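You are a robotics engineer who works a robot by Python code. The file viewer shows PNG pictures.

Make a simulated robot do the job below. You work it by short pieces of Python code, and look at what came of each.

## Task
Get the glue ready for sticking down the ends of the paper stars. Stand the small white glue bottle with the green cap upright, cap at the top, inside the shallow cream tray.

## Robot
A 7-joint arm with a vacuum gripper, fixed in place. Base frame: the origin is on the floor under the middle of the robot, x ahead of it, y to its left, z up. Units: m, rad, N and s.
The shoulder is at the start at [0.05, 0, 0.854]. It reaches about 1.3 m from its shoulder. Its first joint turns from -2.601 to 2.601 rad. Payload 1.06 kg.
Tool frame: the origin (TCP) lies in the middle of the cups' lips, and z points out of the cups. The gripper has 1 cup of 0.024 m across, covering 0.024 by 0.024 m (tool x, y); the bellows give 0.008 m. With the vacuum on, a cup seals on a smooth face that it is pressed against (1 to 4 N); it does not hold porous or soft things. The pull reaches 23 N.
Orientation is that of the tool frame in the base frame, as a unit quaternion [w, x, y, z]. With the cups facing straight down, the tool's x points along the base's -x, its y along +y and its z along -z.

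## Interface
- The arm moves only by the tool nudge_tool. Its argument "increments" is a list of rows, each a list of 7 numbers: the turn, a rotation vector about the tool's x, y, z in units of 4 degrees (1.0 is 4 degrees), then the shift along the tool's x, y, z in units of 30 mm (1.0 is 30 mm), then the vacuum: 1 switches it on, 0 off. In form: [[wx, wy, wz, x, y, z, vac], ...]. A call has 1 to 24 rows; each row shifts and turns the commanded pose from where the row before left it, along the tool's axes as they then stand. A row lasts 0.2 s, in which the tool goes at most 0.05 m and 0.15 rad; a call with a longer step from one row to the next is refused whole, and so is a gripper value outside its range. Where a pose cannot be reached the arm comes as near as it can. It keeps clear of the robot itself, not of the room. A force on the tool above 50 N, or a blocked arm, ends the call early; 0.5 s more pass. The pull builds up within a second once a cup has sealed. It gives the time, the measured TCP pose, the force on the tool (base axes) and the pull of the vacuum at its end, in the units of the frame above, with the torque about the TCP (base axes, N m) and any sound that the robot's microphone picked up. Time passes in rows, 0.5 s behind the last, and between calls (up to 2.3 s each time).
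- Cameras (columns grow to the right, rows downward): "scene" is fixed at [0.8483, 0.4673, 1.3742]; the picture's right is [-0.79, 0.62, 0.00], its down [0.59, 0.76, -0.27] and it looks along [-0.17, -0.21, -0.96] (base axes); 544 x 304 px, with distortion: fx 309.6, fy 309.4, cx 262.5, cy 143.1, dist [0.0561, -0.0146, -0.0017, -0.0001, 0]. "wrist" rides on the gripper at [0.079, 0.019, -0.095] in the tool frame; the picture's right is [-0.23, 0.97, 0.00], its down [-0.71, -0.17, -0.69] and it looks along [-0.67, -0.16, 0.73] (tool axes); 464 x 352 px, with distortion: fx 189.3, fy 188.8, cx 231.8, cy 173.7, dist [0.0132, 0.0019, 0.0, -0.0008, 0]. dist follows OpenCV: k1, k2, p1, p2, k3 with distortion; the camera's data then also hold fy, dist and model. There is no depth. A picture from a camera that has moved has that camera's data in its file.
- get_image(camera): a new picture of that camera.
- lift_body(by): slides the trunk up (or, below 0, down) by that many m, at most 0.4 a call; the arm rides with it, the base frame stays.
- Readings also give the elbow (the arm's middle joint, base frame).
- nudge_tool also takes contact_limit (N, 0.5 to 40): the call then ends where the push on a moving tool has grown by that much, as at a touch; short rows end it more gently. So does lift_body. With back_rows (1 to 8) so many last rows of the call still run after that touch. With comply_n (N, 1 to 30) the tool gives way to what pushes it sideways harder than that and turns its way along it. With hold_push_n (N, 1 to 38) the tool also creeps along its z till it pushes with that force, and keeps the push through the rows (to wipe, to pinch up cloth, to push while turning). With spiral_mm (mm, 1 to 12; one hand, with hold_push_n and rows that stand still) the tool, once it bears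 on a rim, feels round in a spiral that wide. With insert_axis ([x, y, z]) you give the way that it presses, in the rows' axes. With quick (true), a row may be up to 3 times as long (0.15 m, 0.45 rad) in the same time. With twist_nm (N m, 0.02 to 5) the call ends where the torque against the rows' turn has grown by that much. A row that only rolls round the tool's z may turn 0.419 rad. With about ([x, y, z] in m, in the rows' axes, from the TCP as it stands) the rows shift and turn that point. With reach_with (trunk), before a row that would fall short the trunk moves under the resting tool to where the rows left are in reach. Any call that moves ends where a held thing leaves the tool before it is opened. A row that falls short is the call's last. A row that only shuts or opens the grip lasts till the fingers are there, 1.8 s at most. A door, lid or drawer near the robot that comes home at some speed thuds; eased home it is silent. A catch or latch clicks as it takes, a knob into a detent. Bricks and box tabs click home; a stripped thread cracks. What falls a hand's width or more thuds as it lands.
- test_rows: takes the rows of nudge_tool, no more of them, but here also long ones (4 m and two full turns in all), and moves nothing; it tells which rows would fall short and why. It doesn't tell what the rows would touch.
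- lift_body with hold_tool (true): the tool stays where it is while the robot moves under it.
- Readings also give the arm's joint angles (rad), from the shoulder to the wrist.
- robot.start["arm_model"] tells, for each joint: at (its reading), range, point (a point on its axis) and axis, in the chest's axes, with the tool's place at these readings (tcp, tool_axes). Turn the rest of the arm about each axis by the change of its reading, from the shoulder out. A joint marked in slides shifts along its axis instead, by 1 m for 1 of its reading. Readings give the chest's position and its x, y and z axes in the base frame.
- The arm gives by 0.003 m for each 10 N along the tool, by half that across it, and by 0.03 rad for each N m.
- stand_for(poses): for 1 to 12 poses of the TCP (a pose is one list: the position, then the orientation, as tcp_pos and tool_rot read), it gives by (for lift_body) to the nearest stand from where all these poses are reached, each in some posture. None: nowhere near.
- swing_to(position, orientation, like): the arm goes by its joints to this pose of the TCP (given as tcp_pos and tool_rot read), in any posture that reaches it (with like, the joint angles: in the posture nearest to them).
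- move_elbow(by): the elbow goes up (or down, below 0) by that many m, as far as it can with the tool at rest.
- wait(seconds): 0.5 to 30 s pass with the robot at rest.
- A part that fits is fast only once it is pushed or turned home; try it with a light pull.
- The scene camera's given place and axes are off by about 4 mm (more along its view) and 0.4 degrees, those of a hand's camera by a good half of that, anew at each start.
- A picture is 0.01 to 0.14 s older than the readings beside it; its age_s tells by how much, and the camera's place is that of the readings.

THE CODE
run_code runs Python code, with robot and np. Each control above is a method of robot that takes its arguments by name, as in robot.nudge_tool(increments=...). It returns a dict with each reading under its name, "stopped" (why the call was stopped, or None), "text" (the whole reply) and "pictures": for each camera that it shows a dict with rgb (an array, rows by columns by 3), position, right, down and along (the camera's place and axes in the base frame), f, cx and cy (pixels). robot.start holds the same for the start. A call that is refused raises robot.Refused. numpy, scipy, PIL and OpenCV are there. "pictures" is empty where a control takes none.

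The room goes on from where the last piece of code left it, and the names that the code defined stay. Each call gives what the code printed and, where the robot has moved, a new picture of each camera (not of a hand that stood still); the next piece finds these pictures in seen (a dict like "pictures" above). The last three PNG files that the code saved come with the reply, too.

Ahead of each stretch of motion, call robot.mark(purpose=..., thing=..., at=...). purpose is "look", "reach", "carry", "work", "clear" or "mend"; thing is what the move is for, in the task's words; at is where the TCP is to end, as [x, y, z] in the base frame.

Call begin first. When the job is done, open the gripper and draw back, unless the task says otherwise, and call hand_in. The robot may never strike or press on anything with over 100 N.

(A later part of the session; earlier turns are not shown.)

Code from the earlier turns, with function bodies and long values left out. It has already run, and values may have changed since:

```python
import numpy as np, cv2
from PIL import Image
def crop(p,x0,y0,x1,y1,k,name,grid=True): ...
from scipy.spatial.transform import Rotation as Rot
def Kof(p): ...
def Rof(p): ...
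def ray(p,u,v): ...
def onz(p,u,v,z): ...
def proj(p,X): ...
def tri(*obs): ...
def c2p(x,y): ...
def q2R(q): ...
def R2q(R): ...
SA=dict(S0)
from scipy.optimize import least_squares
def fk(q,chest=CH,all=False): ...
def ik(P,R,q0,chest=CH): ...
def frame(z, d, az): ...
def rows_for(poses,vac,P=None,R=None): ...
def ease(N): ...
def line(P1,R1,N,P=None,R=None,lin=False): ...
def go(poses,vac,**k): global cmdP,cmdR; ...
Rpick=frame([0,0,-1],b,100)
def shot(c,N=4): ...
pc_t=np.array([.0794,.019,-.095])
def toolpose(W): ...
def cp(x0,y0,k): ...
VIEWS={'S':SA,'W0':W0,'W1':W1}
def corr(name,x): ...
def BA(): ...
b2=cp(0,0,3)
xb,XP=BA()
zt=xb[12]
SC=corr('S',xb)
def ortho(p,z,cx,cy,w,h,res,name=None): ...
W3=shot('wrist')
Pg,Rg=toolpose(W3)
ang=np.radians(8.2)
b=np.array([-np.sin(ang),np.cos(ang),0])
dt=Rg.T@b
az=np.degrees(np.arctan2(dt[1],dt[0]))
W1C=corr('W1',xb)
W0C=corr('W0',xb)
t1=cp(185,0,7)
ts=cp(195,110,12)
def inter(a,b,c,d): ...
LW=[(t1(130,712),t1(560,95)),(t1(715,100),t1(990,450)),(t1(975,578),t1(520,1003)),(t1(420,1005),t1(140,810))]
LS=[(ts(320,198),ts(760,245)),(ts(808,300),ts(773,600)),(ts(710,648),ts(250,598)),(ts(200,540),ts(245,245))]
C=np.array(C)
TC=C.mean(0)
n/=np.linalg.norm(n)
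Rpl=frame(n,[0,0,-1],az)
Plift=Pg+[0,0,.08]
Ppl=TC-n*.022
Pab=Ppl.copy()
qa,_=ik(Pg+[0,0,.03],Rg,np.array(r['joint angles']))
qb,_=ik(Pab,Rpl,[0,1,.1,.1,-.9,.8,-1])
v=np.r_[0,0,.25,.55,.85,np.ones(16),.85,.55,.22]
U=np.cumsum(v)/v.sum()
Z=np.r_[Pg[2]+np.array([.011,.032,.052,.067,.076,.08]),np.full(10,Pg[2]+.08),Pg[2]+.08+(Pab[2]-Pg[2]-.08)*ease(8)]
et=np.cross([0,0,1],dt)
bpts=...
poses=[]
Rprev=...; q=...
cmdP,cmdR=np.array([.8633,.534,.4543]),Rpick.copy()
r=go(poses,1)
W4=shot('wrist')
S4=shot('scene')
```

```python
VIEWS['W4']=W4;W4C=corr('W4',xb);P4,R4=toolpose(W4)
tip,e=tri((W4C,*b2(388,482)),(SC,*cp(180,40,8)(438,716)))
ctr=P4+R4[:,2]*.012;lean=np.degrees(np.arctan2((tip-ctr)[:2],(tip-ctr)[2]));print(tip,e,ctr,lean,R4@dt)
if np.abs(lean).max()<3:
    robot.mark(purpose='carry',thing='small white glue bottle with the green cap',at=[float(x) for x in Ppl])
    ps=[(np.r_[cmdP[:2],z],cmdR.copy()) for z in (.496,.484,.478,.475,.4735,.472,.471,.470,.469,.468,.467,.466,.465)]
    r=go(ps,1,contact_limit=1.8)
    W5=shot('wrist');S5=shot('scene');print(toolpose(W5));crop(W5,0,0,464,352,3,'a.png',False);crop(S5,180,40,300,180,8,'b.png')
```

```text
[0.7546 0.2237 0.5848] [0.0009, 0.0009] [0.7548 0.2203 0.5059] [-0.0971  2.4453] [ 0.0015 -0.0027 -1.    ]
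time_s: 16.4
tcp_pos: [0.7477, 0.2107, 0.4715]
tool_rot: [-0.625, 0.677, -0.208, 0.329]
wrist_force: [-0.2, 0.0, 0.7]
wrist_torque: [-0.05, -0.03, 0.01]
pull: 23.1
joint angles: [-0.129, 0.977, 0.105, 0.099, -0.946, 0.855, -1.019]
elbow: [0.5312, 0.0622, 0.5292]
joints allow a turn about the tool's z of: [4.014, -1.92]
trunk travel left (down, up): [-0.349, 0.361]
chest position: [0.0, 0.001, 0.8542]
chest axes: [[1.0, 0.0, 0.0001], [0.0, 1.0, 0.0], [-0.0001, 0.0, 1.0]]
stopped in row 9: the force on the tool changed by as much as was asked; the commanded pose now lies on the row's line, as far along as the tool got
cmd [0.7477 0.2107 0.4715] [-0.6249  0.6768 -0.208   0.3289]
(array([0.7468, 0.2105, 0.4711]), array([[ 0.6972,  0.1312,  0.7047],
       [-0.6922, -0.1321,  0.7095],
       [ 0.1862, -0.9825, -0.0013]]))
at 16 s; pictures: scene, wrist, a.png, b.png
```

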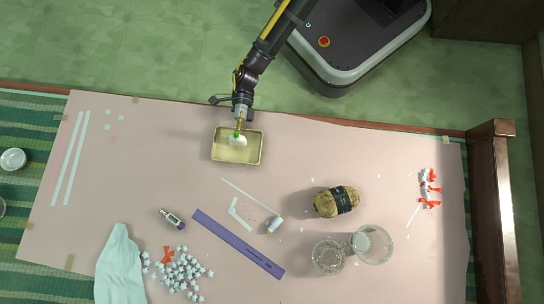

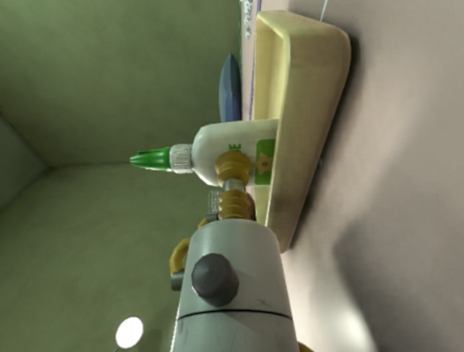

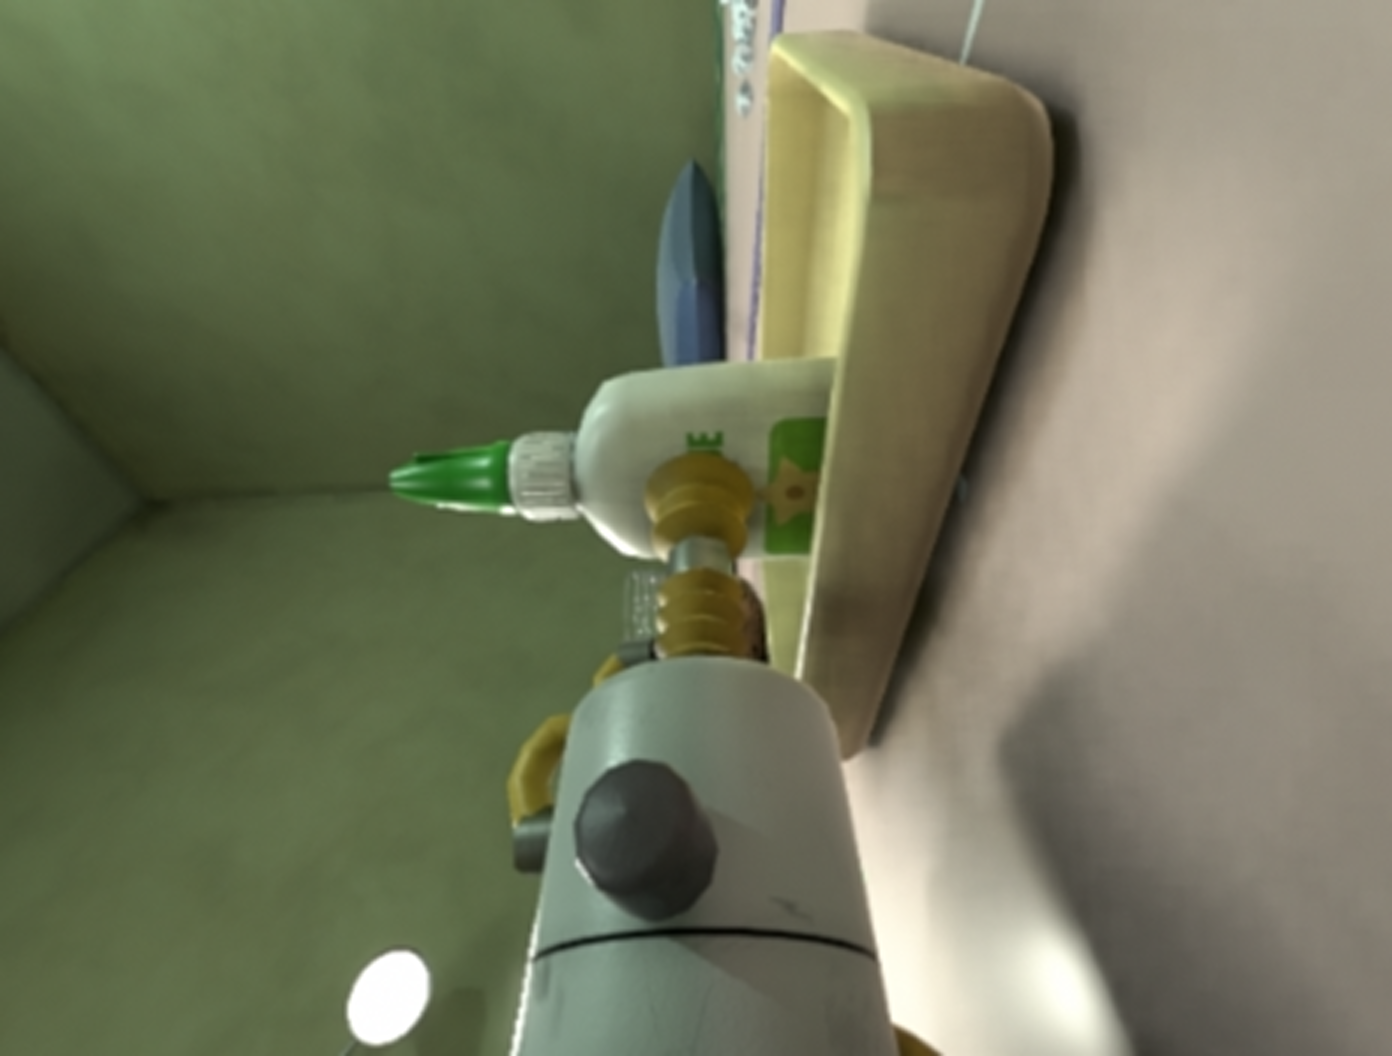

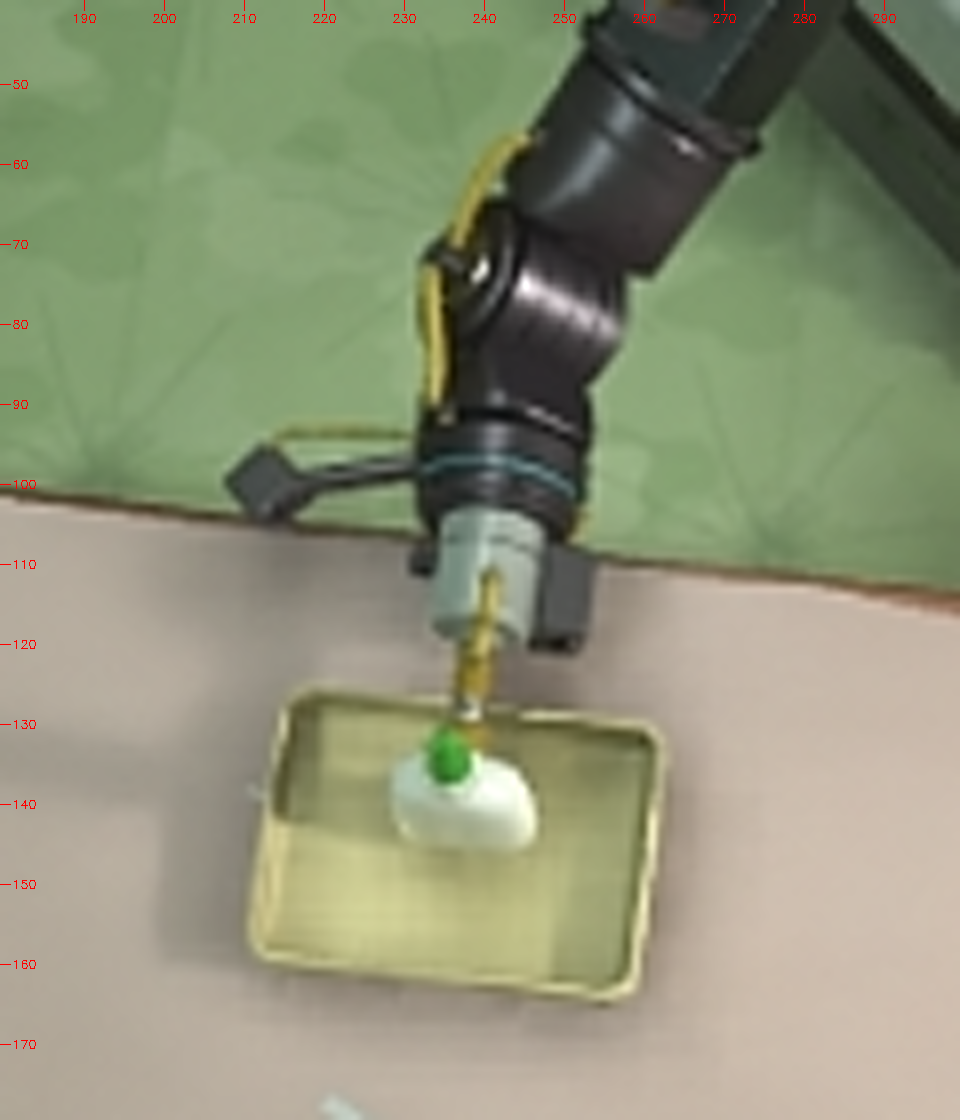

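```python
Pend=cmdP-n*.08+[0,0,.09]
robot.mark(purpose='clear',thing='small white glue bottle with the green cap',at=[float(x) for x in Pend])
r=go([(cmdP.copy(),cmdR.copy())]*3,0)
if r['pull']<1:
    Ps=cmdP.copy()
    ps=[(Ps-n*a+[0,0,h],cmdR.copy()) for a,h in [(.003,0),(.010,.001),(.022,.006),(.037,.020),(.052,.041),(.066,.064),(.076,.082),(.08,.09)]]
    r=go(ps,0)
W6=shot('wrist');S6=shot('scene');crop(W6,0,0,464,352,3,'a.png',False);crop(S6,180,60,300,180,8,'b.png')
d=np.abs(S6['rgb'].astype(int)-SA['rgb']).clip(0,85)*3
Image.fromarray(np.vstack([S6['rgb'],d.astype(np.uint8)])).resize((1088,1216),Image.BICUBIC).save('c.png')
```

```text
time_s: 17.6
tcp_pos: [0.7477, 0.2107, 0.4714]
tool_rot: [-0.627, 0.677, -0.205, 0.326]
wrist_force: [-0.5, 0.7, -0.2]
mean force: [-0.03, -0.07, 0.48]
wrist_torque: [0.0, -0.04, 0.01]
pull: 0.0
joint angles: [-0.127, 0.979, 0.105, 0.099, -0.958, 0.862, -1.011]
elbow: [0.5293, 0.0584, 0.5282]
joints allow a turn about the tool's z of: [4.014, -1.92]
trunk travel left (down, up): [-0.349, 0.361]
chest position: [0.0, 0.0011, 0.8542]
chest axes: [[1.0, 0.0, 0.0], [0.0, 1.0, -0.0001], [0.0, 0.0001, 1.0]]
cmd [0.7477 0.2107 0.4715] [-0.6249  0.6768 -0.208   0.3289]
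time_s: 19.6
tcp_pos: [0.6924, 0.1532, 0.5614]
tool_rot: [-0.626, 0.679, -0.206, 0.325]
wrist_force: [0.7, 0.3, -0.5]
wrist_torque: [0.04, -0.02, 0.03]
pull: 0.0
joint angles: [-0.03, 1.047, 0.056, 0.051, -1.096, 0.895, -0.876]
elbow: [0.4716, 0.0125, 0.6138]
joints allow a turn about the tool's z of: [3.84, -2.094]
trunk travel left (down, up): [-0.349, 0.361]
chest position: [0.0, 0.001, 0.8542]
chest axes: [[1.0, 0.0, 0.0], [0.0, 1.0, -0.0001], [0.0, 0.0001, 1.0]]
cmd [0.6916 0.1537 0.5615] [-0.6249  0.6768 -0.208   0.3289]
at 20 s; pictures: scene, wrist, a.png, b.png, c.png
```

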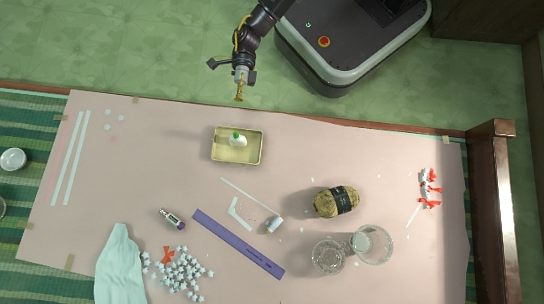

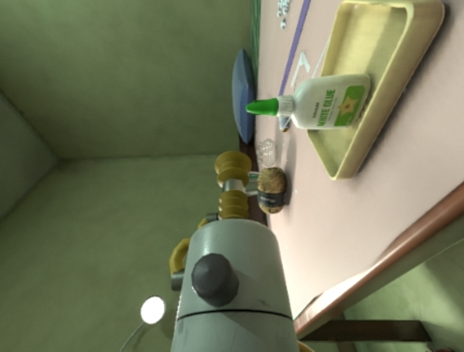

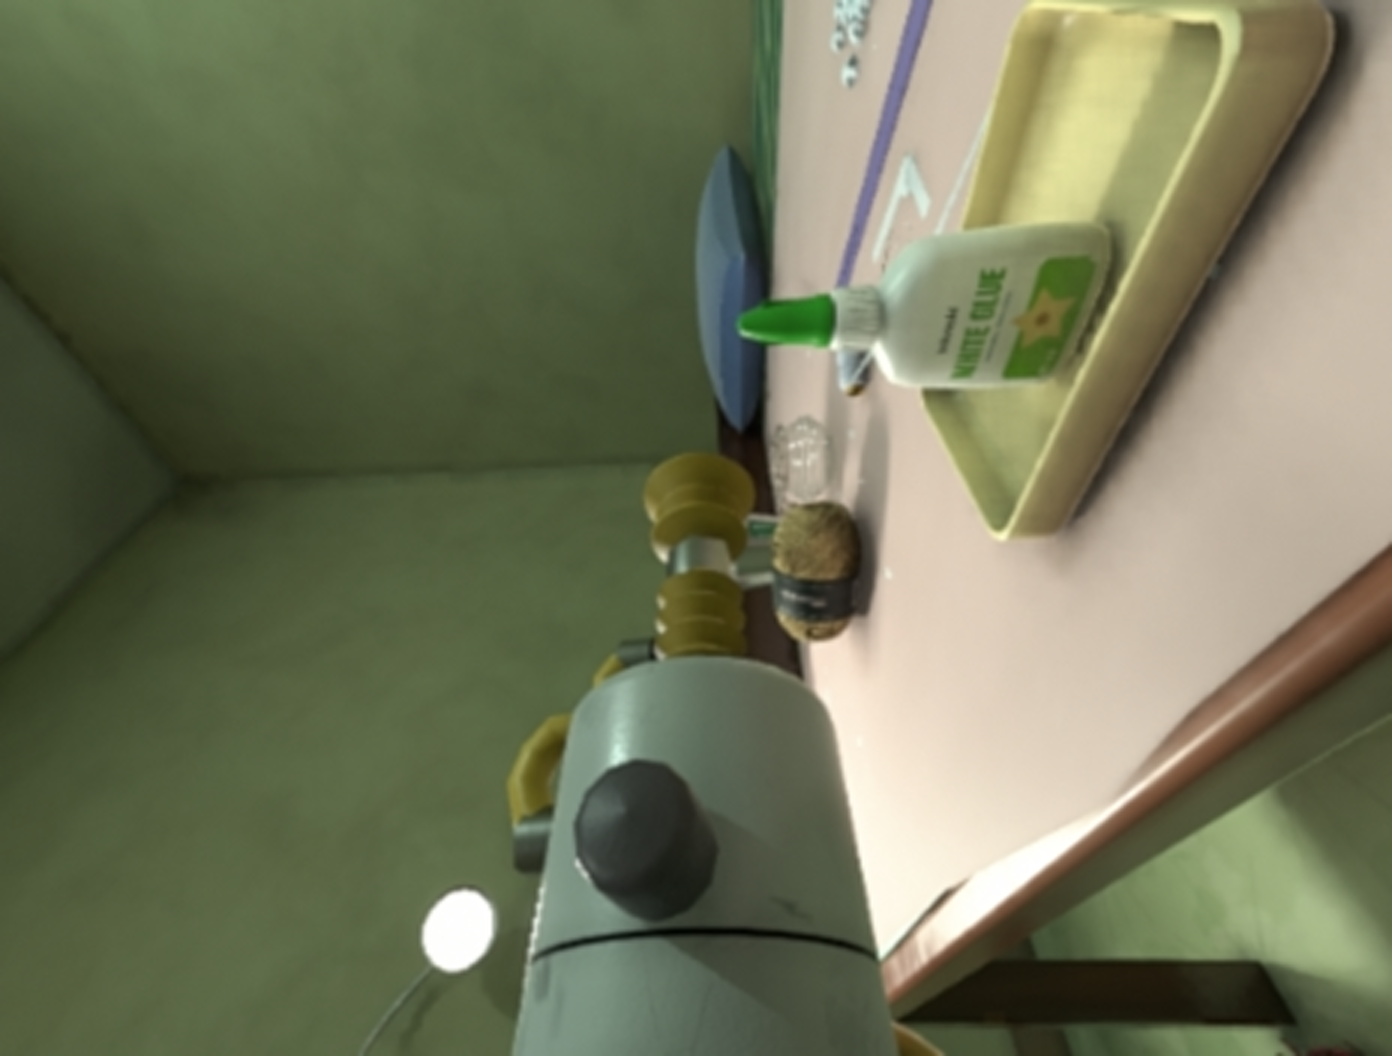

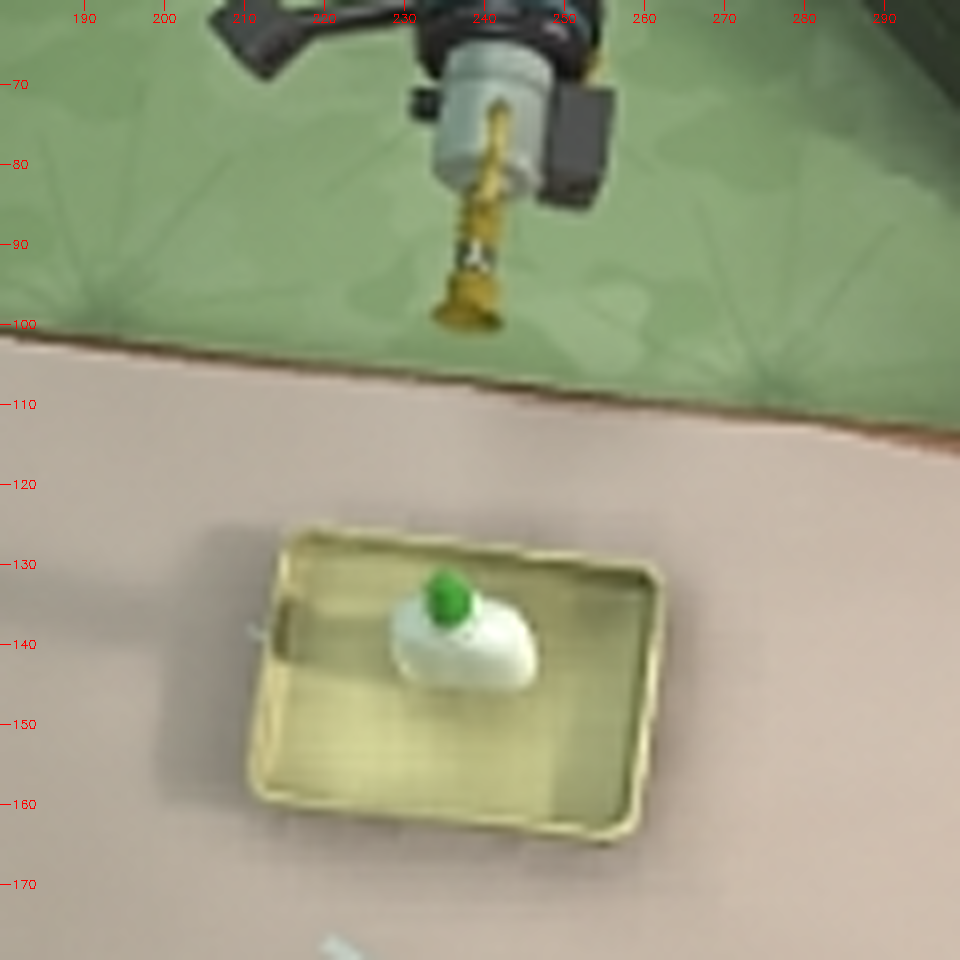

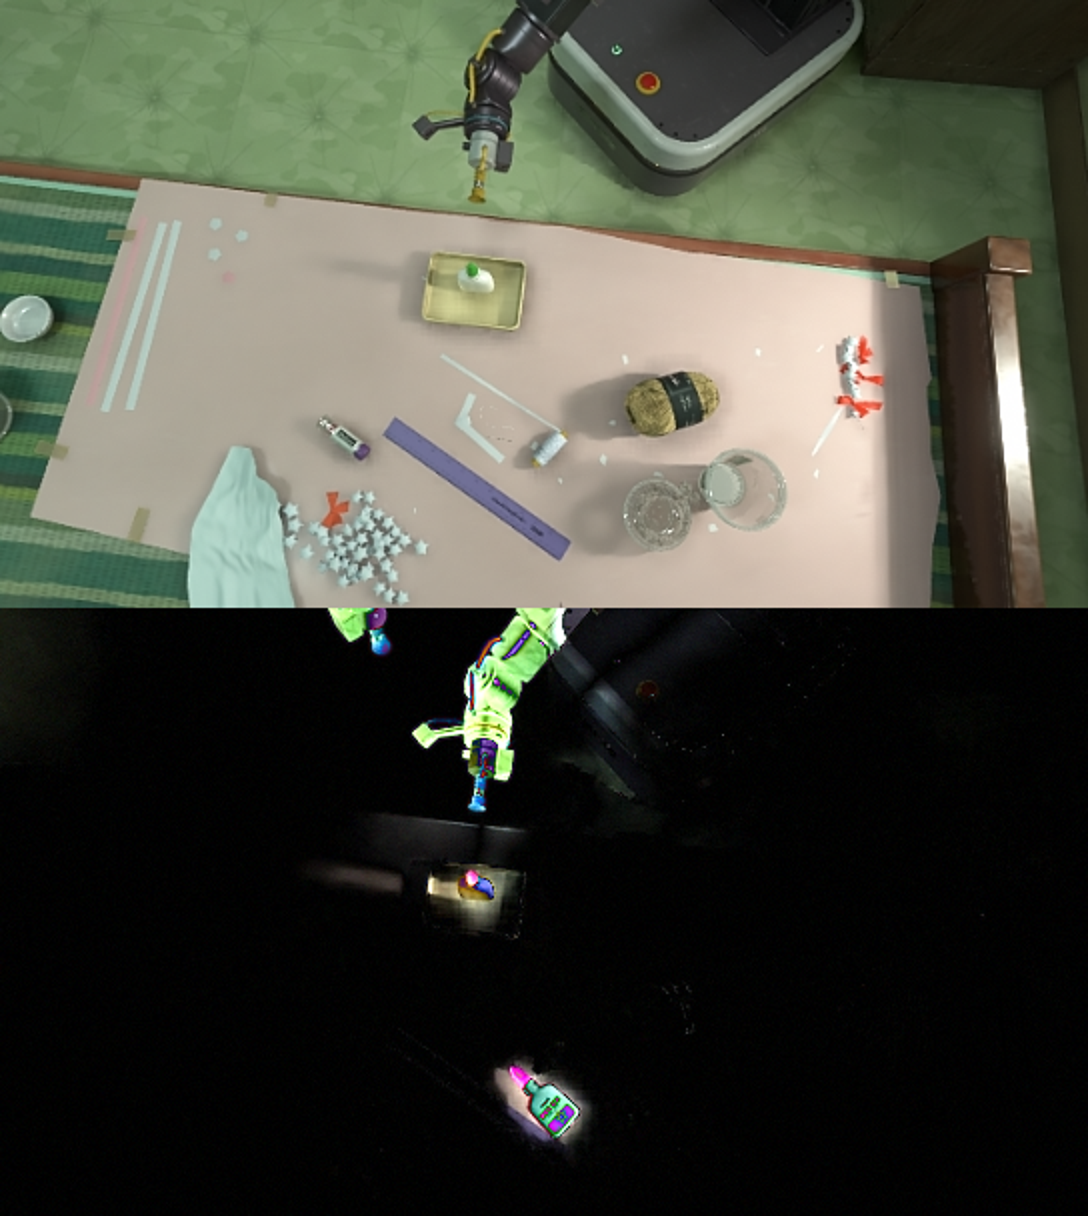

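Request:
hand_in()

```text
Handed in.
```

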